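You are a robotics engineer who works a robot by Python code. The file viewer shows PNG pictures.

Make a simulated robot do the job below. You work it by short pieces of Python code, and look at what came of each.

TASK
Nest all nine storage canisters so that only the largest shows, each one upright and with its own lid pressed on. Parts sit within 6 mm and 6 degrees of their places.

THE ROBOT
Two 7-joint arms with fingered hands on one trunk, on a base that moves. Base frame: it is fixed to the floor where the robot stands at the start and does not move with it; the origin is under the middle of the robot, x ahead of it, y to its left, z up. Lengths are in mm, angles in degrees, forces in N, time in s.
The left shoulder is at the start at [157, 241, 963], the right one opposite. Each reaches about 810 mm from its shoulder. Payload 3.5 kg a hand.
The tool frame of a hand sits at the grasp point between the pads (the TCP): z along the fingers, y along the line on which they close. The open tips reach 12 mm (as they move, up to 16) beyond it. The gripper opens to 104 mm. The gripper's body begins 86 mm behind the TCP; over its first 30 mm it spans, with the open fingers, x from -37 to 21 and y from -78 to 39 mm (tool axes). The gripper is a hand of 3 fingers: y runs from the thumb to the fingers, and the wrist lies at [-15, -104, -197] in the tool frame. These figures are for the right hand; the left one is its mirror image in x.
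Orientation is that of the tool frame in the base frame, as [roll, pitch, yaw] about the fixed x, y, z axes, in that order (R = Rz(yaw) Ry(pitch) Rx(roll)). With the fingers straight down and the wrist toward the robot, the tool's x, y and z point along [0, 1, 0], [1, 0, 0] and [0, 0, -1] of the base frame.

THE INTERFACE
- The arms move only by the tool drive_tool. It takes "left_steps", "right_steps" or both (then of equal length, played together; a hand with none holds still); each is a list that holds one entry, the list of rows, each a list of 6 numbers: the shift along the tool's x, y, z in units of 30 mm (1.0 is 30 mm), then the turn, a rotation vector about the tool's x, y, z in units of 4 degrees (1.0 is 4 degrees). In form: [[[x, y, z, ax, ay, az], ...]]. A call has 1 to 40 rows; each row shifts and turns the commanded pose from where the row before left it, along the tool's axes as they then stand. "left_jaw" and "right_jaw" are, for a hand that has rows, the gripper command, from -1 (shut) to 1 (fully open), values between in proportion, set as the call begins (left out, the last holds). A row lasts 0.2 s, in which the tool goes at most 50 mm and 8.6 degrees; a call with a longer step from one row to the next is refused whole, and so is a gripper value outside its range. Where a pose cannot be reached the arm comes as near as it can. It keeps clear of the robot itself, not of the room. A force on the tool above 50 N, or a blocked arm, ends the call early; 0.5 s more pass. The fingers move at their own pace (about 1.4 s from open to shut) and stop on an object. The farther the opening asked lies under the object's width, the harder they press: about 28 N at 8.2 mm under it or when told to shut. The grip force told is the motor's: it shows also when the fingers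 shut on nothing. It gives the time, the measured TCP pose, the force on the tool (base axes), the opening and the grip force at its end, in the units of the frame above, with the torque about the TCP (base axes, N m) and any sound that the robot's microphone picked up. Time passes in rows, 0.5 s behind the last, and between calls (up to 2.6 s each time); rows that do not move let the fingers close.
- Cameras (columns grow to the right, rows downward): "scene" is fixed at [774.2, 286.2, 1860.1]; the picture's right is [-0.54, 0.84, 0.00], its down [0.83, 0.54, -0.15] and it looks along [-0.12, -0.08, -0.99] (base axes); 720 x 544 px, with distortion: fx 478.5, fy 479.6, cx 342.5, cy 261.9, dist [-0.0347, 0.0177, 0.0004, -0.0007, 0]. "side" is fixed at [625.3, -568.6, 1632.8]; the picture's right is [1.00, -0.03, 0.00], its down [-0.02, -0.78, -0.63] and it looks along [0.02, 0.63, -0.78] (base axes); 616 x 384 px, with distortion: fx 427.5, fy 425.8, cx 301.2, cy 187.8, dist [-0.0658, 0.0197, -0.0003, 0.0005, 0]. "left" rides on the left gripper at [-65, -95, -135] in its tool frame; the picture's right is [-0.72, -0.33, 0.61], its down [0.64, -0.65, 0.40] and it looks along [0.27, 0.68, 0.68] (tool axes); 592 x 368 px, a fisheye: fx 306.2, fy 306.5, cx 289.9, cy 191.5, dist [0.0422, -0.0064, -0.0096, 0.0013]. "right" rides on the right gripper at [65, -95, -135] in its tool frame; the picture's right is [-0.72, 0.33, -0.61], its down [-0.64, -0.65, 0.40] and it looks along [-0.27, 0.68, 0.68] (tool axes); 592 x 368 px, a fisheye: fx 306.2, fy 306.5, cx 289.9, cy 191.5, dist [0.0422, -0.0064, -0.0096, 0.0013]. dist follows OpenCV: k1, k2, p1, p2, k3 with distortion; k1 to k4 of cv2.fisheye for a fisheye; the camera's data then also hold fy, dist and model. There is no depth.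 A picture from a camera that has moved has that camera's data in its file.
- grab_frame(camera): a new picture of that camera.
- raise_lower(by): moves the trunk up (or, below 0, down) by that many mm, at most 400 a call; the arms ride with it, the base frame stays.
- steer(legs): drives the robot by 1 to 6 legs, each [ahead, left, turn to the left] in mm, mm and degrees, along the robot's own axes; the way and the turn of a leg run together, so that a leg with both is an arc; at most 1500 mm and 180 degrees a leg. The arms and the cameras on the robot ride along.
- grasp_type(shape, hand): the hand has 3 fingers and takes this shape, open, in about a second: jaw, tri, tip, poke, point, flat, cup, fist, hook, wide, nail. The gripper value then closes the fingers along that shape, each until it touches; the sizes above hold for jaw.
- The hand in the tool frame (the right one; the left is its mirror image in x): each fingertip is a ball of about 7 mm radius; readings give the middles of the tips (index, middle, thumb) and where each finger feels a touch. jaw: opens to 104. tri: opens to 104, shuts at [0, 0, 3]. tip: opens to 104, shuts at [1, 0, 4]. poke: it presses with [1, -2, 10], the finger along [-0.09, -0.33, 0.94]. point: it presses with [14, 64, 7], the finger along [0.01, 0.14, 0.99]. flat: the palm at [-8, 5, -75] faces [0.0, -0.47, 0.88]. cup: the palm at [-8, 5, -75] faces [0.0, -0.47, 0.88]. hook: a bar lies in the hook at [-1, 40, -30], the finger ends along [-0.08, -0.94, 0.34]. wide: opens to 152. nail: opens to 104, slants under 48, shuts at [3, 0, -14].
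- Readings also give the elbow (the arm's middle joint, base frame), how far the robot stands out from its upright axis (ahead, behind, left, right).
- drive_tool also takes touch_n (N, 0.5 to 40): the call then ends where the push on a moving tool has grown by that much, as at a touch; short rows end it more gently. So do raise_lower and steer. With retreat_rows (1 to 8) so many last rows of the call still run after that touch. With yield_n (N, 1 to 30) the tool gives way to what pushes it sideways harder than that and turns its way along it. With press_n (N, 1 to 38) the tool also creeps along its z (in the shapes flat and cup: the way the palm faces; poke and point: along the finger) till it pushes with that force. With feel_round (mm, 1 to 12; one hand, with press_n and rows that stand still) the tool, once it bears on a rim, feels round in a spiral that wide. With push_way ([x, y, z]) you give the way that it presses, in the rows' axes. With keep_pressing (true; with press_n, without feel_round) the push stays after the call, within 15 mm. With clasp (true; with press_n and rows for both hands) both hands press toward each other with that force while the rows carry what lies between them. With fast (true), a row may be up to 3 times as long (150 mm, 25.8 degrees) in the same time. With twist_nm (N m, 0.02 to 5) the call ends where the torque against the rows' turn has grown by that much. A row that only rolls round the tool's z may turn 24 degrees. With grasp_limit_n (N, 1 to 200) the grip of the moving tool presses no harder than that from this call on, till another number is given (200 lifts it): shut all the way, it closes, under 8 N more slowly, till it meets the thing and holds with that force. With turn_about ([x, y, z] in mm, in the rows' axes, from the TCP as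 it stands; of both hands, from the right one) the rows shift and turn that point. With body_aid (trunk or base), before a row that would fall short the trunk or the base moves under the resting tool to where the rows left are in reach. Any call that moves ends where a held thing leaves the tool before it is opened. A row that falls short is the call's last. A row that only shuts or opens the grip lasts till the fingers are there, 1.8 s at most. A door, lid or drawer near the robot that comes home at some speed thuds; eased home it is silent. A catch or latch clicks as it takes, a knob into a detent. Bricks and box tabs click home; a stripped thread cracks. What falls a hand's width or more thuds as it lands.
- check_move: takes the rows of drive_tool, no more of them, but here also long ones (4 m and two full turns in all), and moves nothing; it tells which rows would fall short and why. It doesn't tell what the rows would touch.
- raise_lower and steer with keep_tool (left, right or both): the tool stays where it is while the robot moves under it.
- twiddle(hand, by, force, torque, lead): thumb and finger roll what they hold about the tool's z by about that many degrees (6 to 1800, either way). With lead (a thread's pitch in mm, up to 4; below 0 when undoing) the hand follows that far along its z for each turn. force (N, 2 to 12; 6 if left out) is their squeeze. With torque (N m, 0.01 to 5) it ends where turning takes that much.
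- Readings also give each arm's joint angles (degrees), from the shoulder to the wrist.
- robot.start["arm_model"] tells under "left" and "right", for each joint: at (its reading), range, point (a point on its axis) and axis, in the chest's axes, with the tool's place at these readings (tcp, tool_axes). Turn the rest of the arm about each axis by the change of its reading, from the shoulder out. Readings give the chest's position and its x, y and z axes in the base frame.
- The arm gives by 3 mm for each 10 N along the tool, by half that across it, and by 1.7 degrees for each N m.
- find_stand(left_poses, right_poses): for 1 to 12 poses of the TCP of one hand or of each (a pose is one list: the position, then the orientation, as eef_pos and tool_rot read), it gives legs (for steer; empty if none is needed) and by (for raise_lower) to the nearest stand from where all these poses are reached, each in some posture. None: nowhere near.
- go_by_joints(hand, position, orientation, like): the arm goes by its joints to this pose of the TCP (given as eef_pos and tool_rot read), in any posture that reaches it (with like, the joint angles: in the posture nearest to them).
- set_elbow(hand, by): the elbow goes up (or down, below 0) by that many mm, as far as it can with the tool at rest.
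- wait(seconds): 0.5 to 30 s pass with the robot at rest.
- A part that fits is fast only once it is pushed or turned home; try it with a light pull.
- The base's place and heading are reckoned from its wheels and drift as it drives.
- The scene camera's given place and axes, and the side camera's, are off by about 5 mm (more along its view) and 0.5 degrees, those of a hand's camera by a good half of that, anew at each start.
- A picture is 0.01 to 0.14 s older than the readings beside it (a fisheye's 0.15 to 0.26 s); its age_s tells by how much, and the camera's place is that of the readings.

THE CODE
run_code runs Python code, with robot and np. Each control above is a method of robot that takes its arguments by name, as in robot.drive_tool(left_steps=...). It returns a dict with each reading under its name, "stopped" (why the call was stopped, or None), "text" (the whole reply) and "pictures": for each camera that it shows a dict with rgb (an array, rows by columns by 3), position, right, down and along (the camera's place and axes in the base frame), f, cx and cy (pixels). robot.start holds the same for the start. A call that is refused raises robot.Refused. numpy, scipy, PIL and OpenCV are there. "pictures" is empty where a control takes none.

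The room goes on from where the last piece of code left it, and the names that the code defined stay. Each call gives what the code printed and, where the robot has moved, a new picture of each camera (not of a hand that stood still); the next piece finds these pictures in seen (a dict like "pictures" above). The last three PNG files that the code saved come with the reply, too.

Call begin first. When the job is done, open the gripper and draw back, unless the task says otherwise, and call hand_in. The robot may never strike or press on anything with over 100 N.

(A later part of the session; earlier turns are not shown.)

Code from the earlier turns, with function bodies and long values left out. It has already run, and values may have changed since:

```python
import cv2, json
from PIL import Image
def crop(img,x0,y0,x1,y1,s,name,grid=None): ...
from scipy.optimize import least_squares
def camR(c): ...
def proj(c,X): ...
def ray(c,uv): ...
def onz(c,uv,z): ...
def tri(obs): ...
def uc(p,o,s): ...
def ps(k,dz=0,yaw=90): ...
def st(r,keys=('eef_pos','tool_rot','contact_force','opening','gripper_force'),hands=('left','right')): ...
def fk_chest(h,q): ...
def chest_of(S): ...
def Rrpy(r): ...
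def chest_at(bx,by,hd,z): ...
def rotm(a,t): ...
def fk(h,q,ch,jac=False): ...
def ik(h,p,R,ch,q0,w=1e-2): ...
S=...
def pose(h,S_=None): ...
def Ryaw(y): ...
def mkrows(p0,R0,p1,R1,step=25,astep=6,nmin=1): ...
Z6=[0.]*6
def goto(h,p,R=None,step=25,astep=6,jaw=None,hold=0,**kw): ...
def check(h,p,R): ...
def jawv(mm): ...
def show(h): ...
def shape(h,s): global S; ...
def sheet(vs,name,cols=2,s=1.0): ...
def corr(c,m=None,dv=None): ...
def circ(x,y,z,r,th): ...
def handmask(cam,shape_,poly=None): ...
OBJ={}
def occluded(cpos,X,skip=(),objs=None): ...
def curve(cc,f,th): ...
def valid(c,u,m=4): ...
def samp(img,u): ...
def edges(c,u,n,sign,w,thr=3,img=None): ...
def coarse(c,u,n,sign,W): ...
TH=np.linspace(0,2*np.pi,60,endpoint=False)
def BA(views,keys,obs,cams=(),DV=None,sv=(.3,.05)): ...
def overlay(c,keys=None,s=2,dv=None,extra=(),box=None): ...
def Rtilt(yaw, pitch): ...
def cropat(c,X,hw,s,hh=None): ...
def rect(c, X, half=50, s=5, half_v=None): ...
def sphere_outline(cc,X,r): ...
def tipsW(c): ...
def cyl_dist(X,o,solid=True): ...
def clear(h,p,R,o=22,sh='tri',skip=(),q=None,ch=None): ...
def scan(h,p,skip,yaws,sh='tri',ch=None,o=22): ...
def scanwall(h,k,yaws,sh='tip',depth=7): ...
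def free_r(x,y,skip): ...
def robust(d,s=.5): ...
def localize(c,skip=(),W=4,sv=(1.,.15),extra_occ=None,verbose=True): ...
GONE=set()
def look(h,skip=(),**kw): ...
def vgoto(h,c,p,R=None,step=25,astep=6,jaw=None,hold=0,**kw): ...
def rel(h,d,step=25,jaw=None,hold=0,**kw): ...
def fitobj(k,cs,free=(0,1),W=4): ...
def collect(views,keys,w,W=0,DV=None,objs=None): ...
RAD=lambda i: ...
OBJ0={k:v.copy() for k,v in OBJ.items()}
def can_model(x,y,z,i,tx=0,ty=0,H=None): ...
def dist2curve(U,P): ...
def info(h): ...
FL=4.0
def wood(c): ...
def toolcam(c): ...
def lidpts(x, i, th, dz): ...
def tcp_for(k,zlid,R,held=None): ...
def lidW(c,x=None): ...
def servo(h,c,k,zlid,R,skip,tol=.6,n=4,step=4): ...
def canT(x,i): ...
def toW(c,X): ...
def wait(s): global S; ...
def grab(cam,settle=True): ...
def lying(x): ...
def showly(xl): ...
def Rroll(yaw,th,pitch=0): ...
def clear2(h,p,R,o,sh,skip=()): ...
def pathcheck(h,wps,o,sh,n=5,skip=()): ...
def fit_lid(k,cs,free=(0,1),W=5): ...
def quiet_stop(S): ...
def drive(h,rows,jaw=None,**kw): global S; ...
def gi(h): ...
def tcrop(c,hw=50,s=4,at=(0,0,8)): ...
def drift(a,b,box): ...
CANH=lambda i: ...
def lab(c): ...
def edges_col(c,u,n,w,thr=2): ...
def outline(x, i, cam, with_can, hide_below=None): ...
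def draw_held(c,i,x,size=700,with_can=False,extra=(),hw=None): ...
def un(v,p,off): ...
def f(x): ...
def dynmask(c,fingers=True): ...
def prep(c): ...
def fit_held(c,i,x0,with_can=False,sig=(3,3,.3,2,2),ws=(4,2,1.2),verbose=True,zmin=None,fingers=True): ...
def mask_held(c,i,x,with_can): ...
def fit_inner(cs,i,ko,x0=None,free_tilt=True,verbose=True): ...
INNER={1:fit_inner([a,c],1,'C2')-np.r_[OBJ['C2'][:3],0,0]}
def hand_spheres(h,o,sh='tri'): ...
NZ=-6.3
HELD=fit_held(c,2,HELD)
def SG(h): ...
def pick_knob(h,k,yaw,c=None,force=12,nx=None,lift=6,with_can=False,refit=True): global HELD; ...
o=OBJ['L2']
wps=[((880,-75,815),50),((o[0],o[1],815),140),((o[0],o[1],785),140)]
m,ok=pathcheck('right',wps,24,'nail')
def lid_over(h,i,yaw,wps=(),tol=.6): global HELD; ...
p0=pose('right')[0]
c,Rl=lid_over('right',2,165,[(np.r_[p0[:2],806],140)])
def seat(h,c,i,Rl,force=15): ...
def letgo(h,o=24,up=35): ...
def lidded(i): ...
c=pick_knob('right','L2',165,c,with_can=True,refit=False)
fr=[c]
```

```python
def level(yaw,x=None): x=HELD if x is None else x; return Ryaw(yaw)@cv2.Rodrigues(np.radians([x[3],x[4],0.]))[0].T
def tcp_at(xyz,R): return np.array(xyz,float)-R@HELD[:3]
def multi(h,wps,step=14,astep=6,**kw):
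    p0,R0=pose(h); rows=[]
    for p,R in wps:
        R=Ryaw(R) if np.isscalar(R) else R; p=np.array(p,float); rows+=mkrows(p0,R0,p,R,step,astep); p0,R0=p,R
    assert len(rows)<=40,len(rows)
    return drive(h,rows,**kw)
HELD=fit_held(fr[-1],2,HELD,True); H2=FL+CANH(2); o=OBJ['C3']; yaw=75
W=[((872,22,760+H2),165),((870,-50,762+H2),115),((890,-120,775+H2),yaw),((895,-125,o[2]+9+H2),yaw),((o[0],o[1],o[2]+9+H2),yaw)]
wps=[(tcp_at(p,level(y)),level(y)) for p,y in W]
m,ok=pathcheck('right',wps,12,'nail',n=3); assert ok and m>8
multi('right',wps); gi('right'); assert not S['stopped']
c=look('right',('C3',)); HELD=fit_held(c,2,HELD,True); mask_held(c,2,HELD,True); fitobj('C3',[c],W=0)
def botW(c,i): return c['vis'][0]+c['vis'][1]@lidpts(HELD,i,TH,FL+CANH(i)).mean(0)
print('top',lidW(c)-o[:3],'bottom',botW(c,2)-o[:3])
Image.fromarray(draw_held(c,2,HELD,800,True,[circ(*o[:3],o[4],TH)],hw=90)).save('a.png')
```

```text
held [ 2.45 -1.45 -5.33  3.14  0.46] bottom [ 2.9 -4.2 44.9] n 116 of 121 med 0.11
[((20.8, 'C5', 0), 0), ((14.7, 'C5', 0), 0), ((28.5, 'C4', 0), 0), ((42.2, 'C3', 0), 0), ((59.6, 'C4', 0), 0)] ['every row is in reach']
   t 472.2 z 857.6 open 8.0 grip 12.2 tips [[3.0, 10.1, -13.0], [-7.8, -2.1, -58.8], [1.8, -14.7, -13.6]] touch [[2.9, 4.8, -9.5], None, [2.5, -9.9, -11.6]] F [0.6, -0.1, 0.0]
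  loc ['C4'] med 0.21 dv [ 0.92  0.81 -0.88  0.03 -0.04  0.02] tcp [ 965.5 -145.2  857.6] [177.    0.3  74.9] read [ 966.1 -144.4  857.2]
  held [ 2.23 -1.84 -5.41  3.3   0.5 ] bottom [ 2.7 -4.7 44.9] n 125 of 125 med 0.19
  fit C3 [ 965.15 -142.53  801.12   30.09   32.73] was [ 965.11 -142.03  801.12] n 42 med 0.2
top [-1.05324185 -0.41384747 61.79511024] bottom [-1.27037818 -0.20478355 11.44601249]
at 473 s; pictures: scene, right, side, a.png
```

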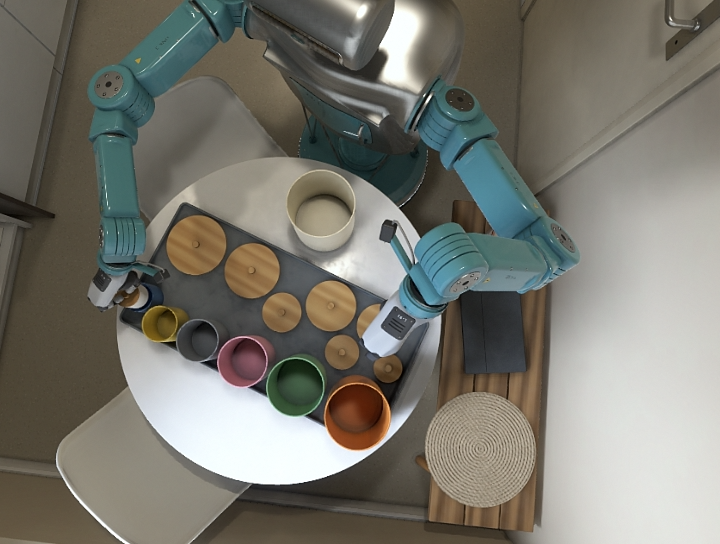

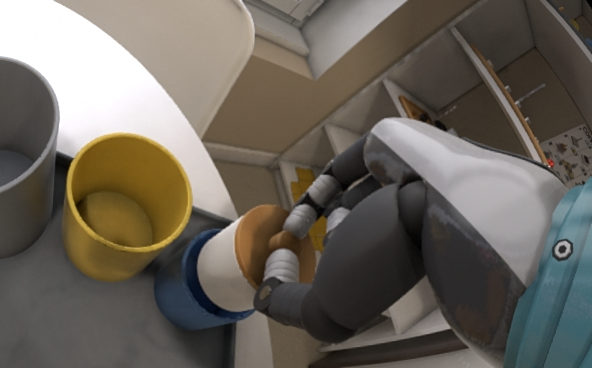

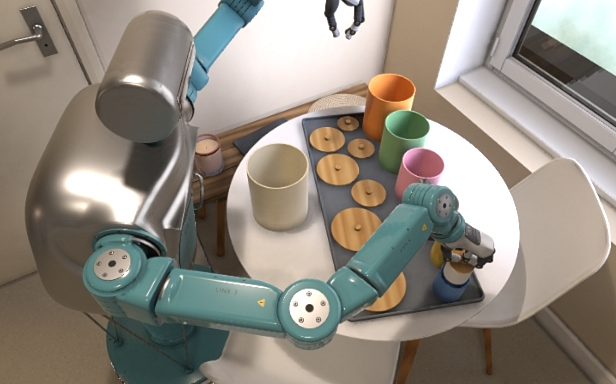

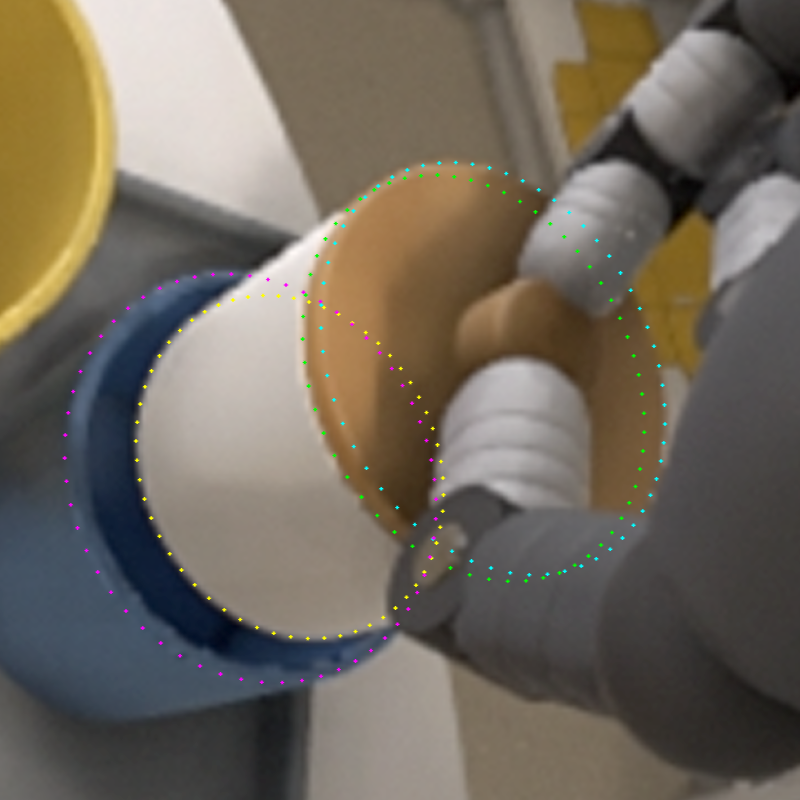

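```python
def rot2(v,deg): a=np.radians(deg); return np.array([[np.cos(a),-np.sin(a)],[np.sin(a),np.cos(a)]])@np.array(v)[:2]
OFF={1:rot2(INNER[1],75-165)}   # offset of canister i from the middle of canister i+1, base axes
R=level(yaw); tg=o[:2]-OFF[1]*.35
vgoto('right',c,tcp_at(np.r_[tg,o[2]+8],R),R,step=5,touch_n=2); assert not S['stopped']; c=look('right',('C3',),verbose=False); print(lidW(c)-o[:3],botW(c,2)-o[:3])
vgoto('right',c,tcp_at(np.r_[tg,o[2]-12],R),R,step=1.2,touch_n=1.5); gi('right'); c=look('right',('C3',),verbose=False); print(lidW(c)-o[:3],botW(c,2)-o[:3]); a=c
rel('right',(0,0,.6),step=1); drive('right',[Z6]*3,jaw=jawv(20)); gi('right'); b=look('right',('C3',),verbose=False)
rel('right',(0,0,5),step=2); rel('right',(0,0,35),step=10); GONE.add('L2')
sheet([tcrop(v,75,4,(0,0,-5)) for v in (a,b)],'a.png')
def inspect(h,i,poses):
    k='C%d'%(i+1); cs=[]
    for p,y in poses:
        m,ok=pathcheck(h,[(p,y)],24,'nail',n=3)
        if ok and m>8: goto(h,p,y); cs.append(look(h,(k,)))
    OBJ[k]=fitobj(k,cs); x=fit_inner(cs,i,k); OFF[i]=x[:2]-OBJ[k][:2]; return cs
cs=inspect('right',2,[((945,-200,885),80),((930,-200,880),40)])
```

```text
[-0.91733538  1.50914505  5.72419654] [ -0.89893152   1.43790267 -44.6257497 ]
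   !! stopped in row 10 (right hand): the force on the tool changed by as much as was asked []
   t 478.5 z 791.8 open 8.0 grip 12.5 tips [[3.0, 10.1, -13.0], [-7.8, -2.1, -58.8], [1.8, -14.7, -13.6]] touch [[3.0, 5.2, -10.1], None, [2.4, -12.3, -12.7]] F [0.5, -0.3, 0.0]
[-0.20071138  0.35312485 -2.54902513] [ -0.24147844   0.25756933 -52.89891795]
   t 481.4 z 794.1 open 20.7 grip 0.0 tips [[3.2, 15.9, -13.9], [-7.8, -2.1, -58.8], [1.8, -22.1, -15.4]] touch [None, None, [0.7, -36.8, -9.4]] F [0.35, 0.12, 1.11]
[((56.2, 'C3', 0), 0)] ['every row is in reach']
  loc ['C4', 'C5', 'L9'] med 0.25 dv [ 0.34 -0.08 -0.73 -0.07  0.    0.06] tcp [ 944.9 -201.   884.2] [-179.9   -0.1   80. ] read [ 945.4 -201.3  884.2]
[((90.9, 'C3', 0), 0)] ['every row is in reach']
  loc ['C4'] med 0.16 dv [ 0.46 -0.26  0.16 -0.02 -0.03 -0.02] tcp [ 931.  -199.4  882.2] [179.6  -0.3  40.1] read [ 931.2 -198.7  880.4]
  fit C3 [ 961.96 -141.87  801.12   30.09   32.73] was [ 965.11 -142.03  801.12] n 192 med 0.32
  inner 2 offset [ 1.42  2.56 -9.94] tilt [-0.2  1.1] n 203 med 0.17
at 488 s; pictures: scene, right, side, a.png, inner.png
```

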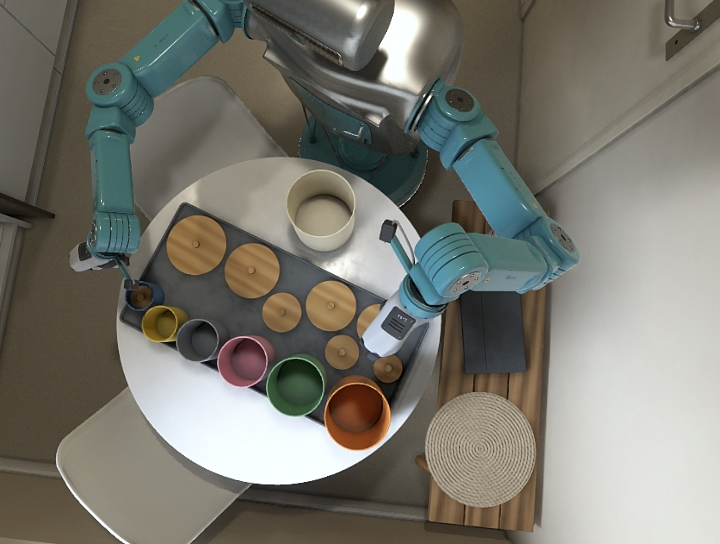

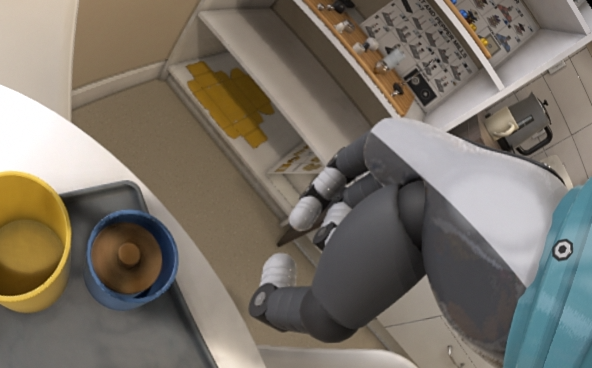

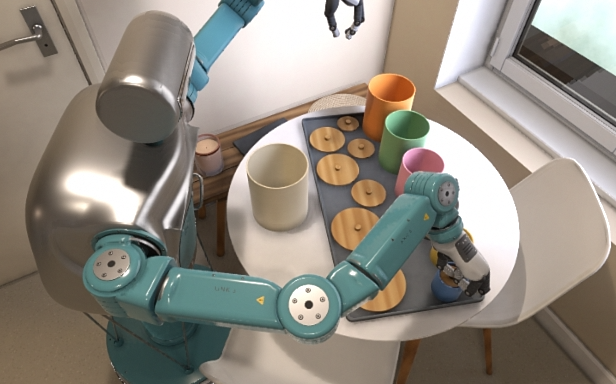

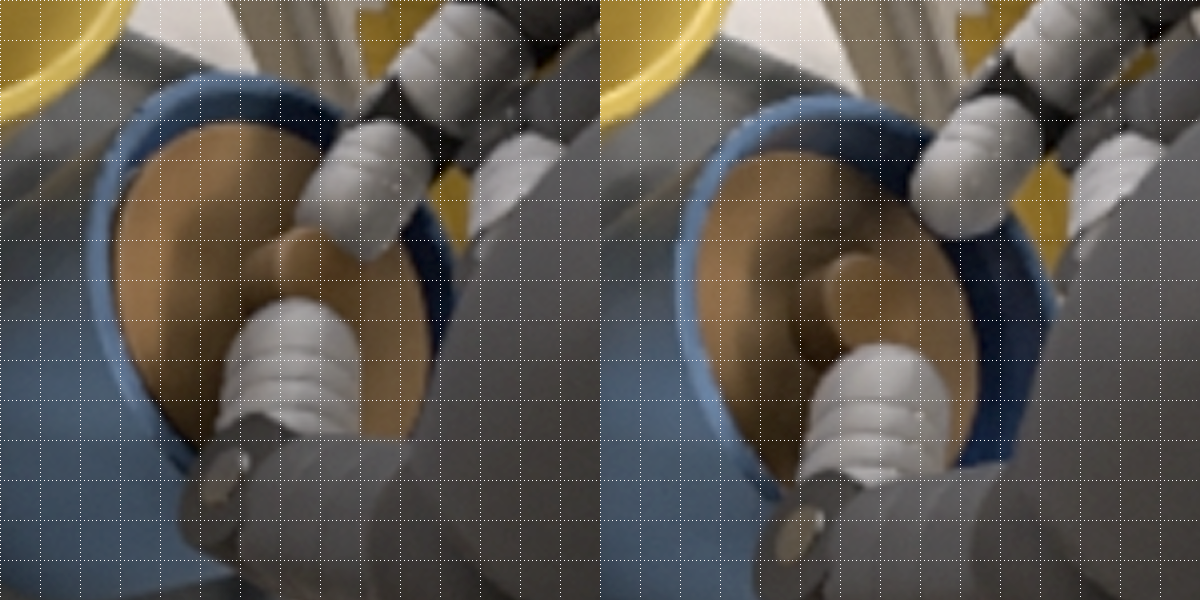

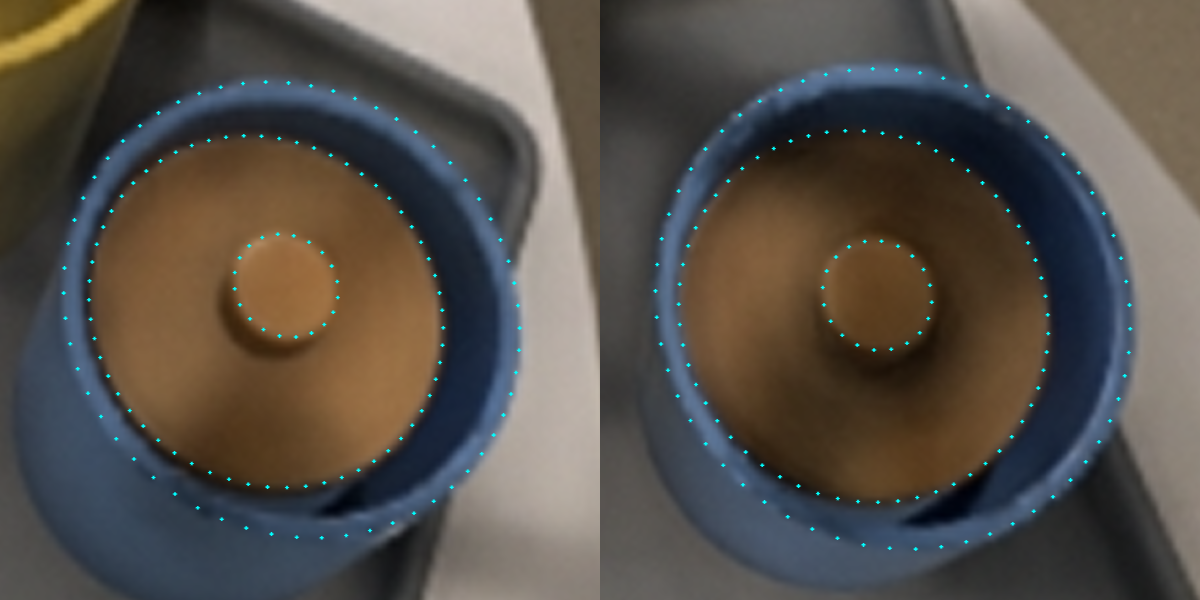

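```python
goto('right',(820,-250,950),70); goto('right',(700,-290,1020),80); show('right')
def scan(h,p,skip,yaws,sh='nail',ch=None,o=24,pitch=3):
    ch=ch or chest_of(S); q0=np.array(S[h+'_joint angles']); out=[]
    for y in yaws:
        R=Rtilt(y,pitch); q,e=ik(h,np.array(p,float),R,ch,q0); d=clear(h,np.array(p,float),R,o,sh,tuple(skip)+tuple(GONE),q,ch); out.append('%d:%s%.0f%s'%(y,'' if e<1 else 'X(%d)'%e,d[0],d[1]))
    return ' '.join(out)
chB=chest_at(212,-6,-12,1025)
for k,dz in (('L3',NZ),('L4',NZ),('L5',NZ),('L6',NZ),('L7',NZ),('L8',NZ)):
    print(k,scan('left',OBJ[k][:3]+[0,0,dz],(k,),range(-40,191,12),ch=chB))
for k,dz in (('C3',0),('C3',100),('C4',0),('C4',110),('C5',-10)):
    print(k,dz,scan('left',OBJ[k][:3]+[0,0,dz],(k,),range(20,130,12),ch=chB))
```

```text
right t 491.8 [700.0, -288.8, 1021.8] [-179.9, -0.1, 80.1] F [0.1, 0.1, -0.3] T [0.01, 0.05, 0.01] open 20.0 grip 0.0
L3 -40:-31C8 -28:-15C8 -16:1C8 -4:10C8 8:8C8 20:7C8 32:6C8 44:6C8 56:2C8 68:-6C8 80:-11C8 92:-13C8 104:-11C8 116:-6C8 128:2C8 140:10C8 152:14C8 164:20C8 176:4C7 188:-6C7
L4 -40:-59C8 -28:-59C8 -16:-59C8 -4:-49C8 8:-35C8 20:-17C8 32:-1C8 44:9C7 56:2C7 68:-3C7 80:-5C7 92:-2C7 104:4C7 116:10C8 128:3C8 140:-1C8 152:-2C8 164:2C8 176:-2C7 188:-25C7
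L5 -40:-24C7 -28:-25C7 -16:-21C7 -4:-12C7 8:3C7 20:19C7 32:34C6 44:33C6 56:18C9 68:9C9 80:13C9 92:3C9 104:-3C9 116:-4C9 128:1C9 140:7C9 152:21C9 164:35C9 176:30C5 188:16C5
L6 -40:-11C8 -28:6C8 -16:26C8 -4:45C8 8:63C8 20:79C8 32:82C8 44:81C8 56:80C8 68:80C8 80:73C8 92:66C8 104:62C8 116:54C9 128:54C9 140:46C9 152:38C9 164:38C9 176:46C9 188:42C7
L7 -40:6C8 -28:6C8 -16:15C8 -4:30C8 8:50C8 20:72C8 32:86C7 44:65C9 56:40C9 68:16C9 80:-7C9 92:-23C9 104:-25C9 116:-21C9 128:-29C9 140:-30C9 152:-24C9 164:-10C9 176:10C9 188:X(3)32C9
L8 -40:22C6 -28:29C6 -16:40C6 -4:44C9 8:21C9 20:-2C9 32:-18C9 44:-20C9 56:-17C9 68:-28C9 80:-32C9 92:-33C9 104:-32C9 116:-31C9 128:-17C9 140:1C9 152:14C9 164:25C9 176:33C9 188:X(9)39C9
C3 0 20:X(9)5C4 32:14C4 44:23C4 56:29C4 68:29C4 80:29C4 92:27C4 104:24C4 116:X(13)21C4 128:X(30)15C4
C3 100 20:X(12)74C9 32:70C9 44:67C9 56:69C9 68:71C9 80:72C9 92:73C9 104:X(1)75C9 116:X(16)74C9 128:X(33)74C9
C4 0 20:X(4)-2C5 32:2C5 44:8C5 56:16C5 68:26C5 80:35C5 92:35C5 104:35C5 116:33C5 128:X(5)29C5
C4 110 20:X(11)81C9 32:76C9 44:74C9 56:75C9 68:78C9 80:79C9 92:80C9 104:80C9 116:80C9 128:X(12)79C9
C5 -10 20:2C6 32:7C6 44:13C6 56:22C6 68:31C6 80:40C6 92:40C6 104:40C6 116:36C6 128:33C6
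at 492 s; pictures: scene, right, side
```

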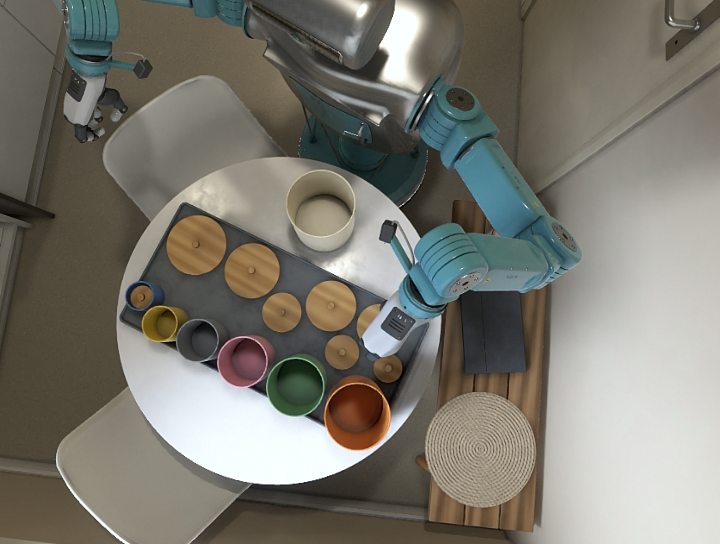

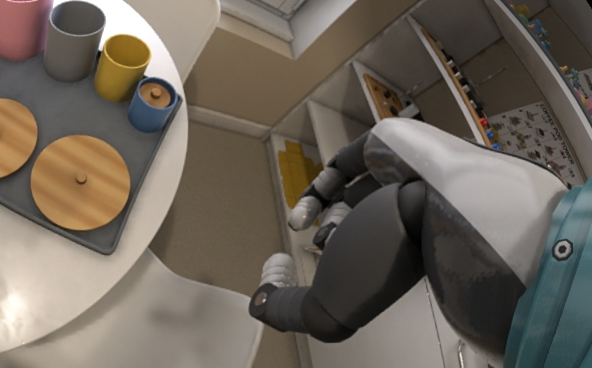

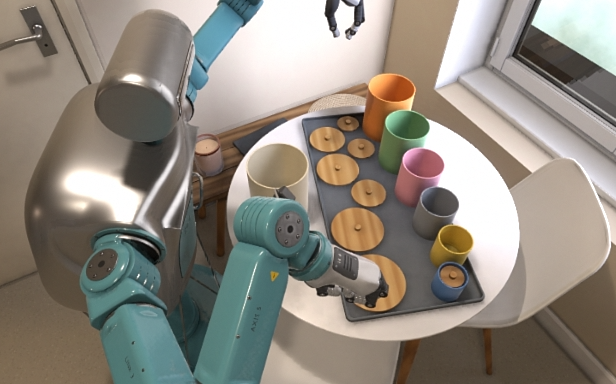

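```python
S=robot.steer(legs=[[0,0,-12]]); print(S['stopped'],S['robot x, y, heading'],S['chest position']); show('left'); show('right')
shape('left','nail'); drive('left',[Z6],jaw=jawv(24)); gi('left')
def remap(h,cs):
    A=[];B=[]
    for c in cs:
        localize(c,W=10,sv=(6,1.)); c0=corr(c); cc=c['cc']
        X=np.array([o[:3] for k,o in OBJ.items() if k not in GONE and np.linalg.norm(o[:3]-cc['position'])<520])
        Y=((X-cc['position'])@camR(cc).T)@camR(c0)+c0['position']; A+=list(X); B+=list(Y)
    A=np.array(A);B=np.array(B); ca=A.mean(0)
    f=lambda x:(np.c_[(rot2((A-ca).T,x[2])).T+ca[:2]+x[:2]]-B[:,:2]).ravel()
    s=least_squares(f,np.zeros(3)); x=s.x; print('map shift',x.round(2),'rms',s.fun.std().round(2),'dz',(B-A)[:,2].mean().round(2))
    for D_ in (OBJ,OBJ0):
        for k in D_: D_[k][:2]=rot2(D_[k][:2]-ca[:2],x[2])+ca[:2]+x[:2]
cs=[grab('left')]
for p,y in [((780,330,1010),90),((770,400,970),130)]:
    m,ok=pathcheck('left',[(p,y)],24,'nail',n=3); assert ok and m>20
    goto('left',p,y); cs.append(grab('left'))
remap('left',cs)
for c in cs: localize(c)
Image.fromarray(overlay(cs[-1],[k for k in OBJ if k not in GONE],2.2,dv=cs[-1]['dv'])).save('a.png')
```

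```text
None [210.1, -7.9, -11.6] [320.7, -31.5, 1026.6]
left t 493.1 [797.8, 213.8, 1101.8] [179.8, -0.6, 77.8] F [-0.3, -0.4, -0.6] T [0.0, -0.02, 0.04] open 11.1 grip 0.1
right t 493.1 [630.3, -383.8, 1022.5] [-179.9, 0.0, 68.2] F [0.4, 0.3, 0.4] T [-0.01, 0.0, 0.0] open 20.0 grip 0.1
   t 496.1 z 1101.8 open 24.6 grip 0.0 tips [[-1.8, 18.5, -14.2], [9.4, -3.5, -47.0], [-1.8, -19.9, -14.1]] touch None F [-0.1, 0.22, 0.04]
[((130.1, 'C9', 0), 0)] ['every row is in reach']
[((96.4, 'C8', 0), 0)] ['every row is in reach']
  loc ['C3', 'C4', 'C5', 'C6', 'C7', 'C8', 'L4', 'L5', 'L7', 'L8', 'L9'] med 0.12 dv [-1.18 -0.39  0.16  0.01 -0.06 -0.  ] tcp [ 799.3  213.5 1101.6] [179.7  -0.6  77.8] read [ 797.8  213.3 1101.8]
  loc ['C3', 'C4', 'C5', 'C6', 'C7', 'C8', 'L3', 'L4', 'L5', 'L6', 'L7', 'L8'] med 0.12 dv [ 0.1  -0.74  0.85 -0.05 -0.02  0.03] tcp [ 781.4  330.  1010.4] [-180.    -0.1   90. ] read [ 781.1  331.1 1011.4]
  loc ['C7', 'C8', 'L3', 'L4', 'L6', 'L7'] med 0.13 dv [ 1.68 -2.1  -0.54  0.17  0.   -0.2 ] tcp [770.9 398.  969.7] [-179.8   -0.2  129.9] read [770.3 399.9 969.2]
map shift [-0.83  0.8   0.03] rms 0.59 dz 0.02
  loc ['C3', 'C4', 'C5', 'C6', 'C7', 'C8', 'L4', 'L5', 'L7', 'L8', 'L9'] med 0.12 dv [-0.89  0.43 -0.51  0.04  0.    0.  ] tcp [ 798.3  214.  1101.7] [179.6  -0.6  77.8] read [ 797.8  213.3 1101.8]
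  loc ['C3', 'C4', 'C5', 'C6', 'C7', 'C8', 'L3', 'L4', 'L5', 'L6', 'L7', 'L8'] med 0.12 dv [-0.06  0.16  0.38 -0.02  0.01  0.04] tcp [ 780.5  330.7 1010.5] [-180.    -0.1   90. ] read [ 781.1  331.1 1011.4]
  loc ['C7', 'C8', 'L3', 'L4', 'L6', 'L7'] med 0.15 dv [ 0.58 -0.72 -0.3   0.11 -0.04 -0.13] tcp [769.8 398.9 969.6] [-179.9   -0.1  129.9] read [770.3 399.9 969.2]
at 501 s; pictures: scene, right, left, side, a.png
```

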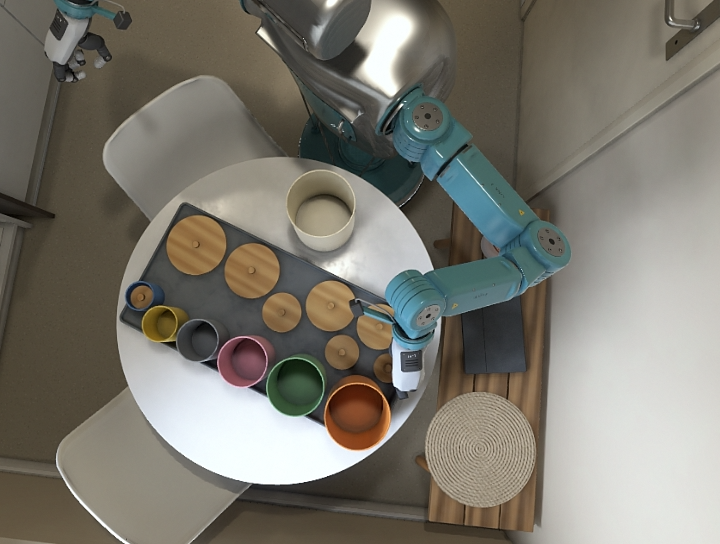

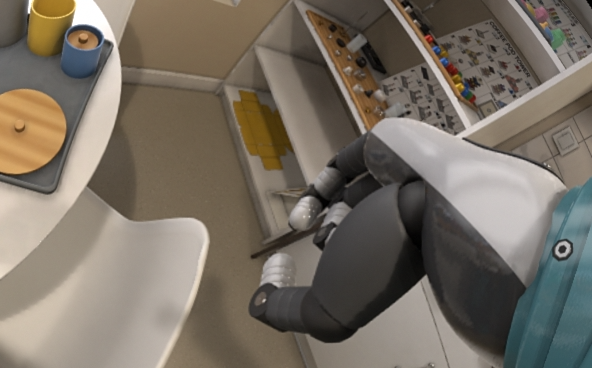

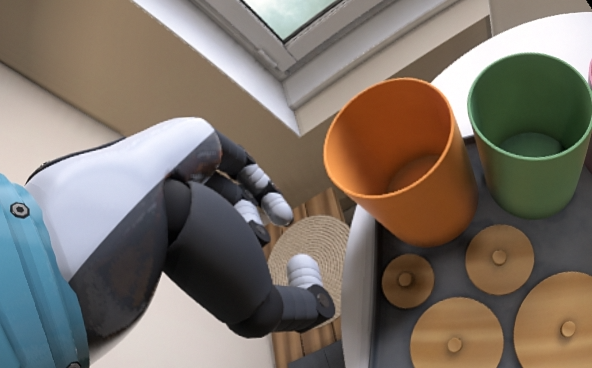

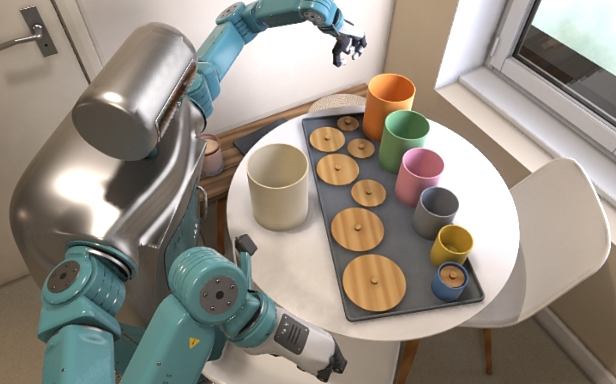

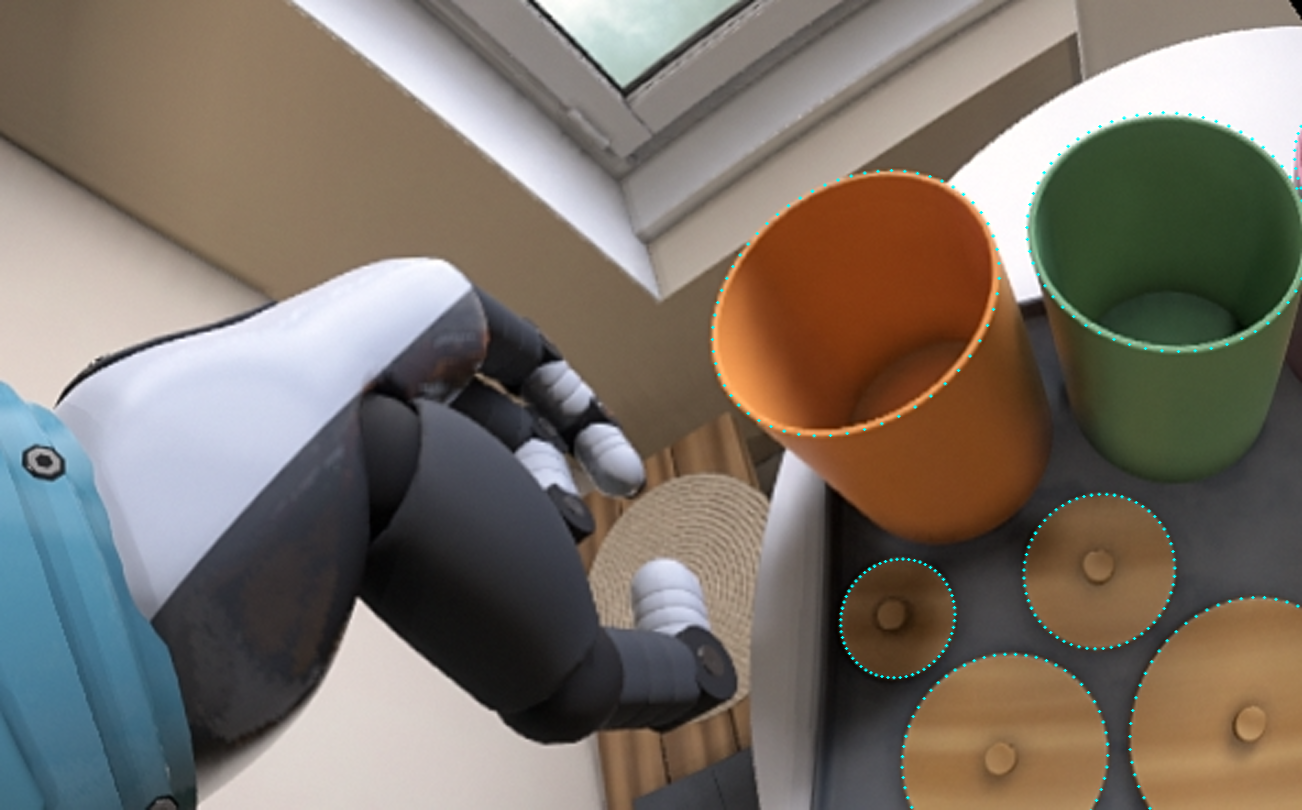

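```python
def travel(h,wps,o=24,sh='nail',mn=8,step=25,skip=(),astep=6):
    m,ok=pathcheck(h,wps,o,sh,n=4,skip=skip); assert ok and m>mn,(m,ok)
    for p,R in wps:
        goto(h,p,R,step=step,astep=astep); assert not S['stopped']
drive('right',[Z6],jaw=jawv(24)); vr=grab('right'); vl=grab('left',False)
def toolview(c,half=40,s=8):
    h=c['cam']; tc=toolcam(c); sg=SG(h); X=np.array([2*sg,0,-14.]); d=X-np.array([62*sg,-91.5,-132.5]); d/=np.linalg.norm(d); r=np.cross(d,[0,1.,0])*sg; r/=np.linalg.norm(r); dn=np.cross(d,r)*sg
    a,b=np.meshgrid(np.arange(-half,half,1/s),np.arange(-half,half,1/s)); U=proj(tc,X+a.reshape(-1,1)*r+b.reshape(-1,1)*dn).astype(np.float32)
    im=cv2.remap(c['rgb'],U[:,0].reshape(a.shape),U[:,1].reshape(a.shape),cv2.INTER_CUBIC); im=(255*(im/255.)**.7).astype(np.uint8)
    for g in range(0,im.shape[0],40): im[g,::4]=255; im[::4,g]=255
    return im
sheet([toolview(vr),toolview(vl)],'b.png'); print(vr['tips'],vl['tips'])
travel('left',[((820,200,1000),90),((900,-20,940),70)]); cs=[look('left',('C3',))]
travel('left',[((940,-70,900),80)]); cs.append(look('left',('C3',))); print(S['left_joint angles'],S['left_elbow'])
travel('left',[((955,-100,880),50)]); cs.append(look('left',('C3',))); print(S['left_joint angles'],S['left_elbow'])
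OBJ['C3']=fitobj('C3',cs); fitobj('C3',cs,(0,1,2)); fitobj('C4',cs,(0,1,2)); x=fit_inner(cs,2,'C3')
```

```text
[[  2.1  18.7 -13.8]
 [ -7.7  -3.9 -47.1]
 [  1.8 -19.1 -14.9]] [[ -1.9  19.3 -12.8]
 [  9.4  -3.5 -47. ]
 [ -1.8 -19.9 -14.1]]
[((98.6, 'C8', 0), 0), ((87.7, 'C9', 0), 0)] ['every row is in reach']
  loc ['C4', 'C5', 'C6', 'L8', 'L9'] med 0.13 dv [ 0.09  0.34 -0.82  0.08 -0.09  0.05] tcp [898.8 -22.  941.4] [179.9   0.1  69.8] read [899.9 -22.7 941.1]
[((66.7, 'C9', 0), 0)] ['every row is in reach']
  loc ['C4', 'L9'] med 0.26 dv [-0.06  0.27 -0.97  0.1  -0.08  0.06] tcp [938.7 -69.9 898.7] [-179.6   -0.    80.1] read [939.4 -70.3 898.6]
[110.7, 15.1, -77.3, 66.4, 57.9, -80.2, 52.0] [693.1, 190.1, 1031.6]
[((57.1, 'C9', 0), 0)] ['every row is in reach']
  loc ['C4', 'L9'] med 0.2 dv [-0.57  0.86 -0.83  0.14  0.11  0.08] tcp [955.  -97.1 882. ] [-180.     0.    50.4] read [956.7 -97.8 881.3]
[107.0, 11.4, -71.2, 52.0, 70.3, -67.2, 11.2] [690.3, 170.9, 1013.4]
  fit C3 [ 960.91 -140.78  801.12   30.09   32.73] was [ 961.33 -140.99  801.12] n 298 med 0.24
  fit C3 [ 961.36 -140.95  800.28   30.09   32.73] was [ 960.91 -140.78  801.12] n 299 med 0.2
  fit C4 [983.33 -60.51 818.44  36.76  39.49] was [983.02 -60.47 818.99] n 202 med 0.24
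  inner 2 offset [  1.85   2.49 -10.92] tilt [-0.9  0.7] n 288 med 0.13
at 511 s; pictures: scene, right, left, side, b.png, inner.png
```

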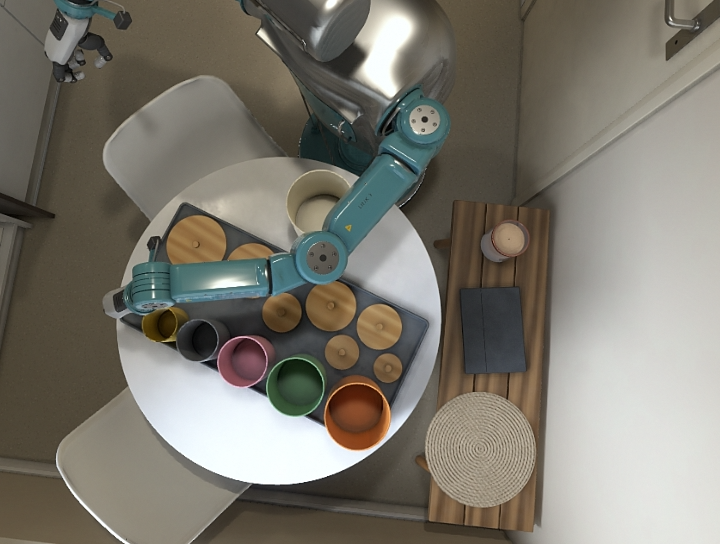

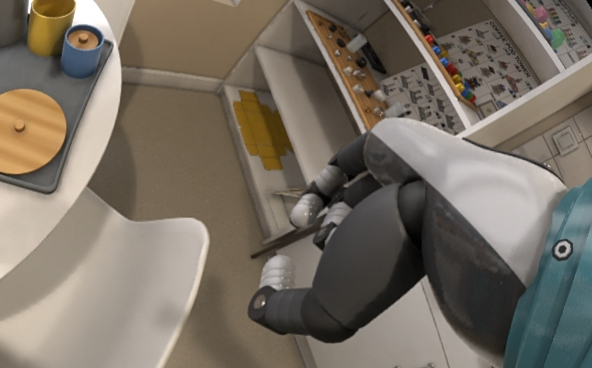

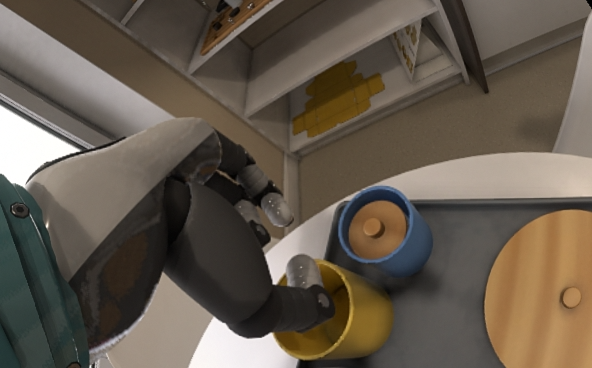

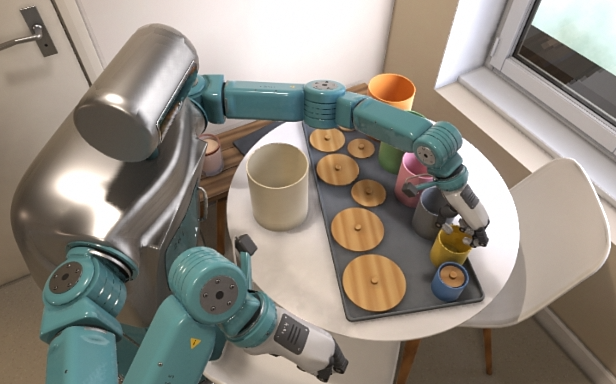

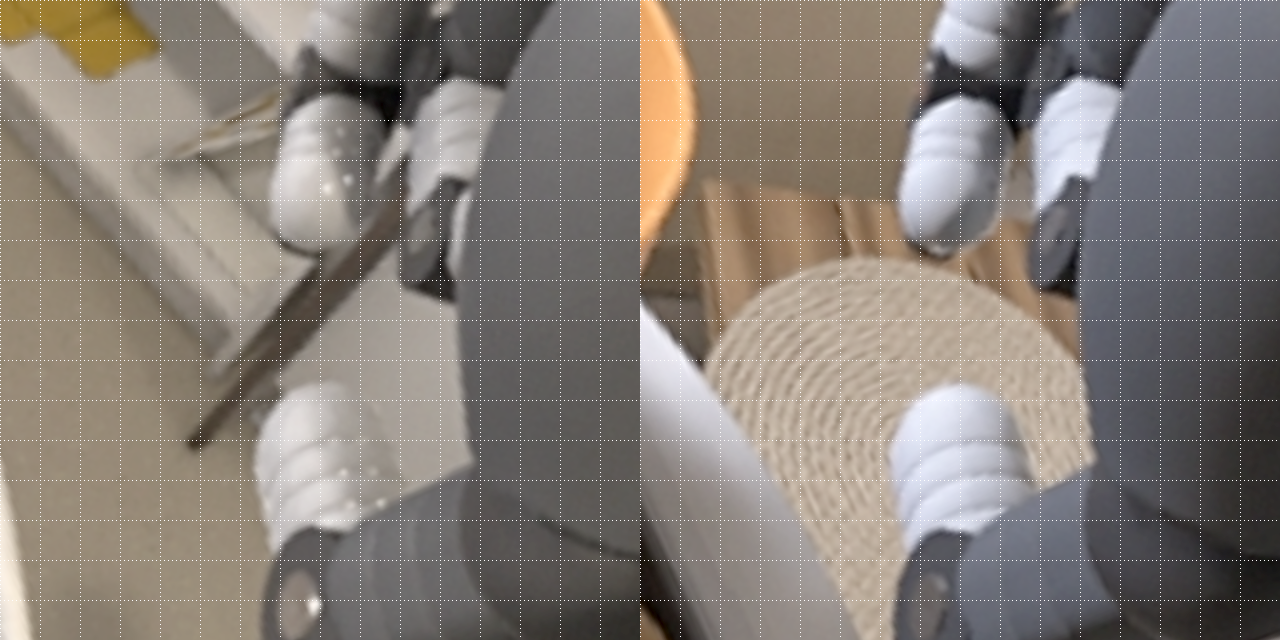

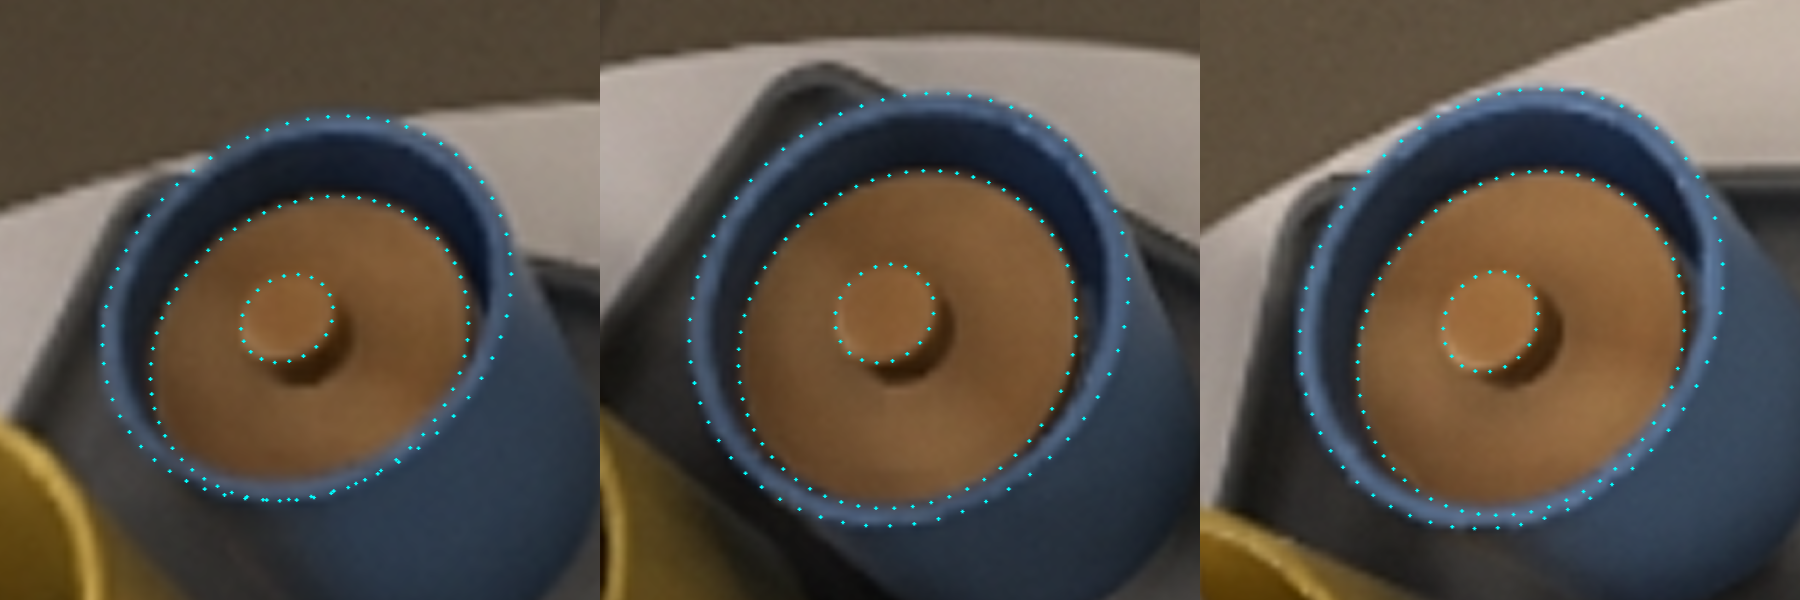

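```python
OFF[2]=x[:2]-OBJ['C3'][:2]
NXH={'right':2.3,'left':3.0}; PITCH=3
def pick_knob(h,k,yaw,c=None,force=12,lift=6,with_can=False,refit=True,tilt=None):
    global HELD
    i=int(k[1]); nx=NXH[h]; R=Rtilt(yaw,PITCH)
    if refit:
        c=c or look(h,(k,)); fit_lid(k,[c],W=4)
    o=OBJ[k]; pg=o[:3]-R@[SG(h)*nx,-1.,-6.7]
    vgoto(h,c,pg+[0,0,14],R,step=10,touch_n=2,jaw=jawv(24)); assert not S['stopped']; c=look(h,(k,),verbose=False)
    for it in range(4):
        vgoto(h,c,pg+[0,0,2.5],R,step=4,touch_n=2); stp=S['stopped']; c=look(h,(k,),verbose=False); e=Ryaw(yaw).T@(c['vis'][0]-pg); print('  pre',e.round(2))
        if abs(e[0])<.5 and abs(e[1])<1.3: break
    vgoto(h,c,pg+[0,0,-3],R,step=.8,touch_n=1.5); c=look(h,(k,),verbose=False); x0=c['vis'][1].T@(o[:3]-c['vis'][0]); print('  touch: lid in tool',x0.round(2),S.get(h+'_touch'))
    assert x0[2]<-4.5,'not down on the lid'
    for it in range(2):
        if abs(x0[0]-SG(h)*nx)>.7:
            drive(h,[[float((x0[0]-SG(h)*nx)/30*.8),0,-.02,0,0,0]]); c=look(h,(k,),verbose=False); x0=c['vis'][1].T@(o[:3]-c['vis'][0]); print('  shifted: lid in tool',x0.round(2))
    drive(h,[Z6]*3,press_n=3)
    drive(h,[Z6]*5,jaw=-1,grasp_limit_n=force,press_n=3); gi(h); c=look(h,(k,),verbose=False); x0=c['vis'][1].T@(o[:3]-c['vis'][0]); print('  shut: lid in tool',x0.round(2))
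    GONE.add(k)
    rel(h,(0,0,lift),step=1.5); c=look(h,verbose=False); gi(h)
    HELD=fit_held(c,i,np.r_[x0[0],-1.3,x0[2],PITCH,0],with_can); return c
o=OBJ['L3']; yaw=158; R=Rtilt(yaw,3)
travel('left',[((880,30,980),70),((790,330,1000),110),((o[0]-8,o[1],930),R),((o[0]-3,o[1],850),R)])
print(S['left_joint angles'],S['left_elbow']); c=look('left')
m,ok=pathcheck('left',[(o[:3]+[-3,0,-7],R)],24,'nail',n=8)
vgoto('left',c,o[:3]+[-3,0,45],R,step=8,touch_n=2); c=look('left',('L3',)); fit_lid('L3',[c])
Image.fromarray(overlay(c,[k for k in OBJ if k not in GONE],2.2,dv=c['dv'])).save('a.png')
```

```text
[((65.9, 'C9', 0), 0), ((114.2, 'C9', 0), 0), ((66.9, 'C8', 0), 0), ((29.5, 'C8', 0), 0)] ['every row is in reach']
[110.1, 83.3, -90.3, 114.5, 52.9, -104.6, 105.1] [505.4, 481.7, 1029.3]
  loc ['C8', 'L3', 'L4', 'L6'] med 0.18 dv [ 0.19  0.44 -1.39  0.14  0.14 -0.25] tcp [786.5 409.3 850.5] [177.2  -0.1 157.9] read [786.5 410.6 850.7]
[((19.8, 'C8', 0), 0)] ['every row is in reach']
  loc ['C8', 'L4', 'L6'] med 0.11 dv [ 0.13  1.44 -1.59  0.13 -0.06 -0.06] tcp [786.8 412.2 788. ] [177.2   0.1 158. ] read [787.  414.7 789.7]
  fit L3 [790.4  412.27 743.12  32.86] was [790.35 412.37 743.12] n 41 med 0.17
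at 524 s; pictures: scene, left, side, a.png
```

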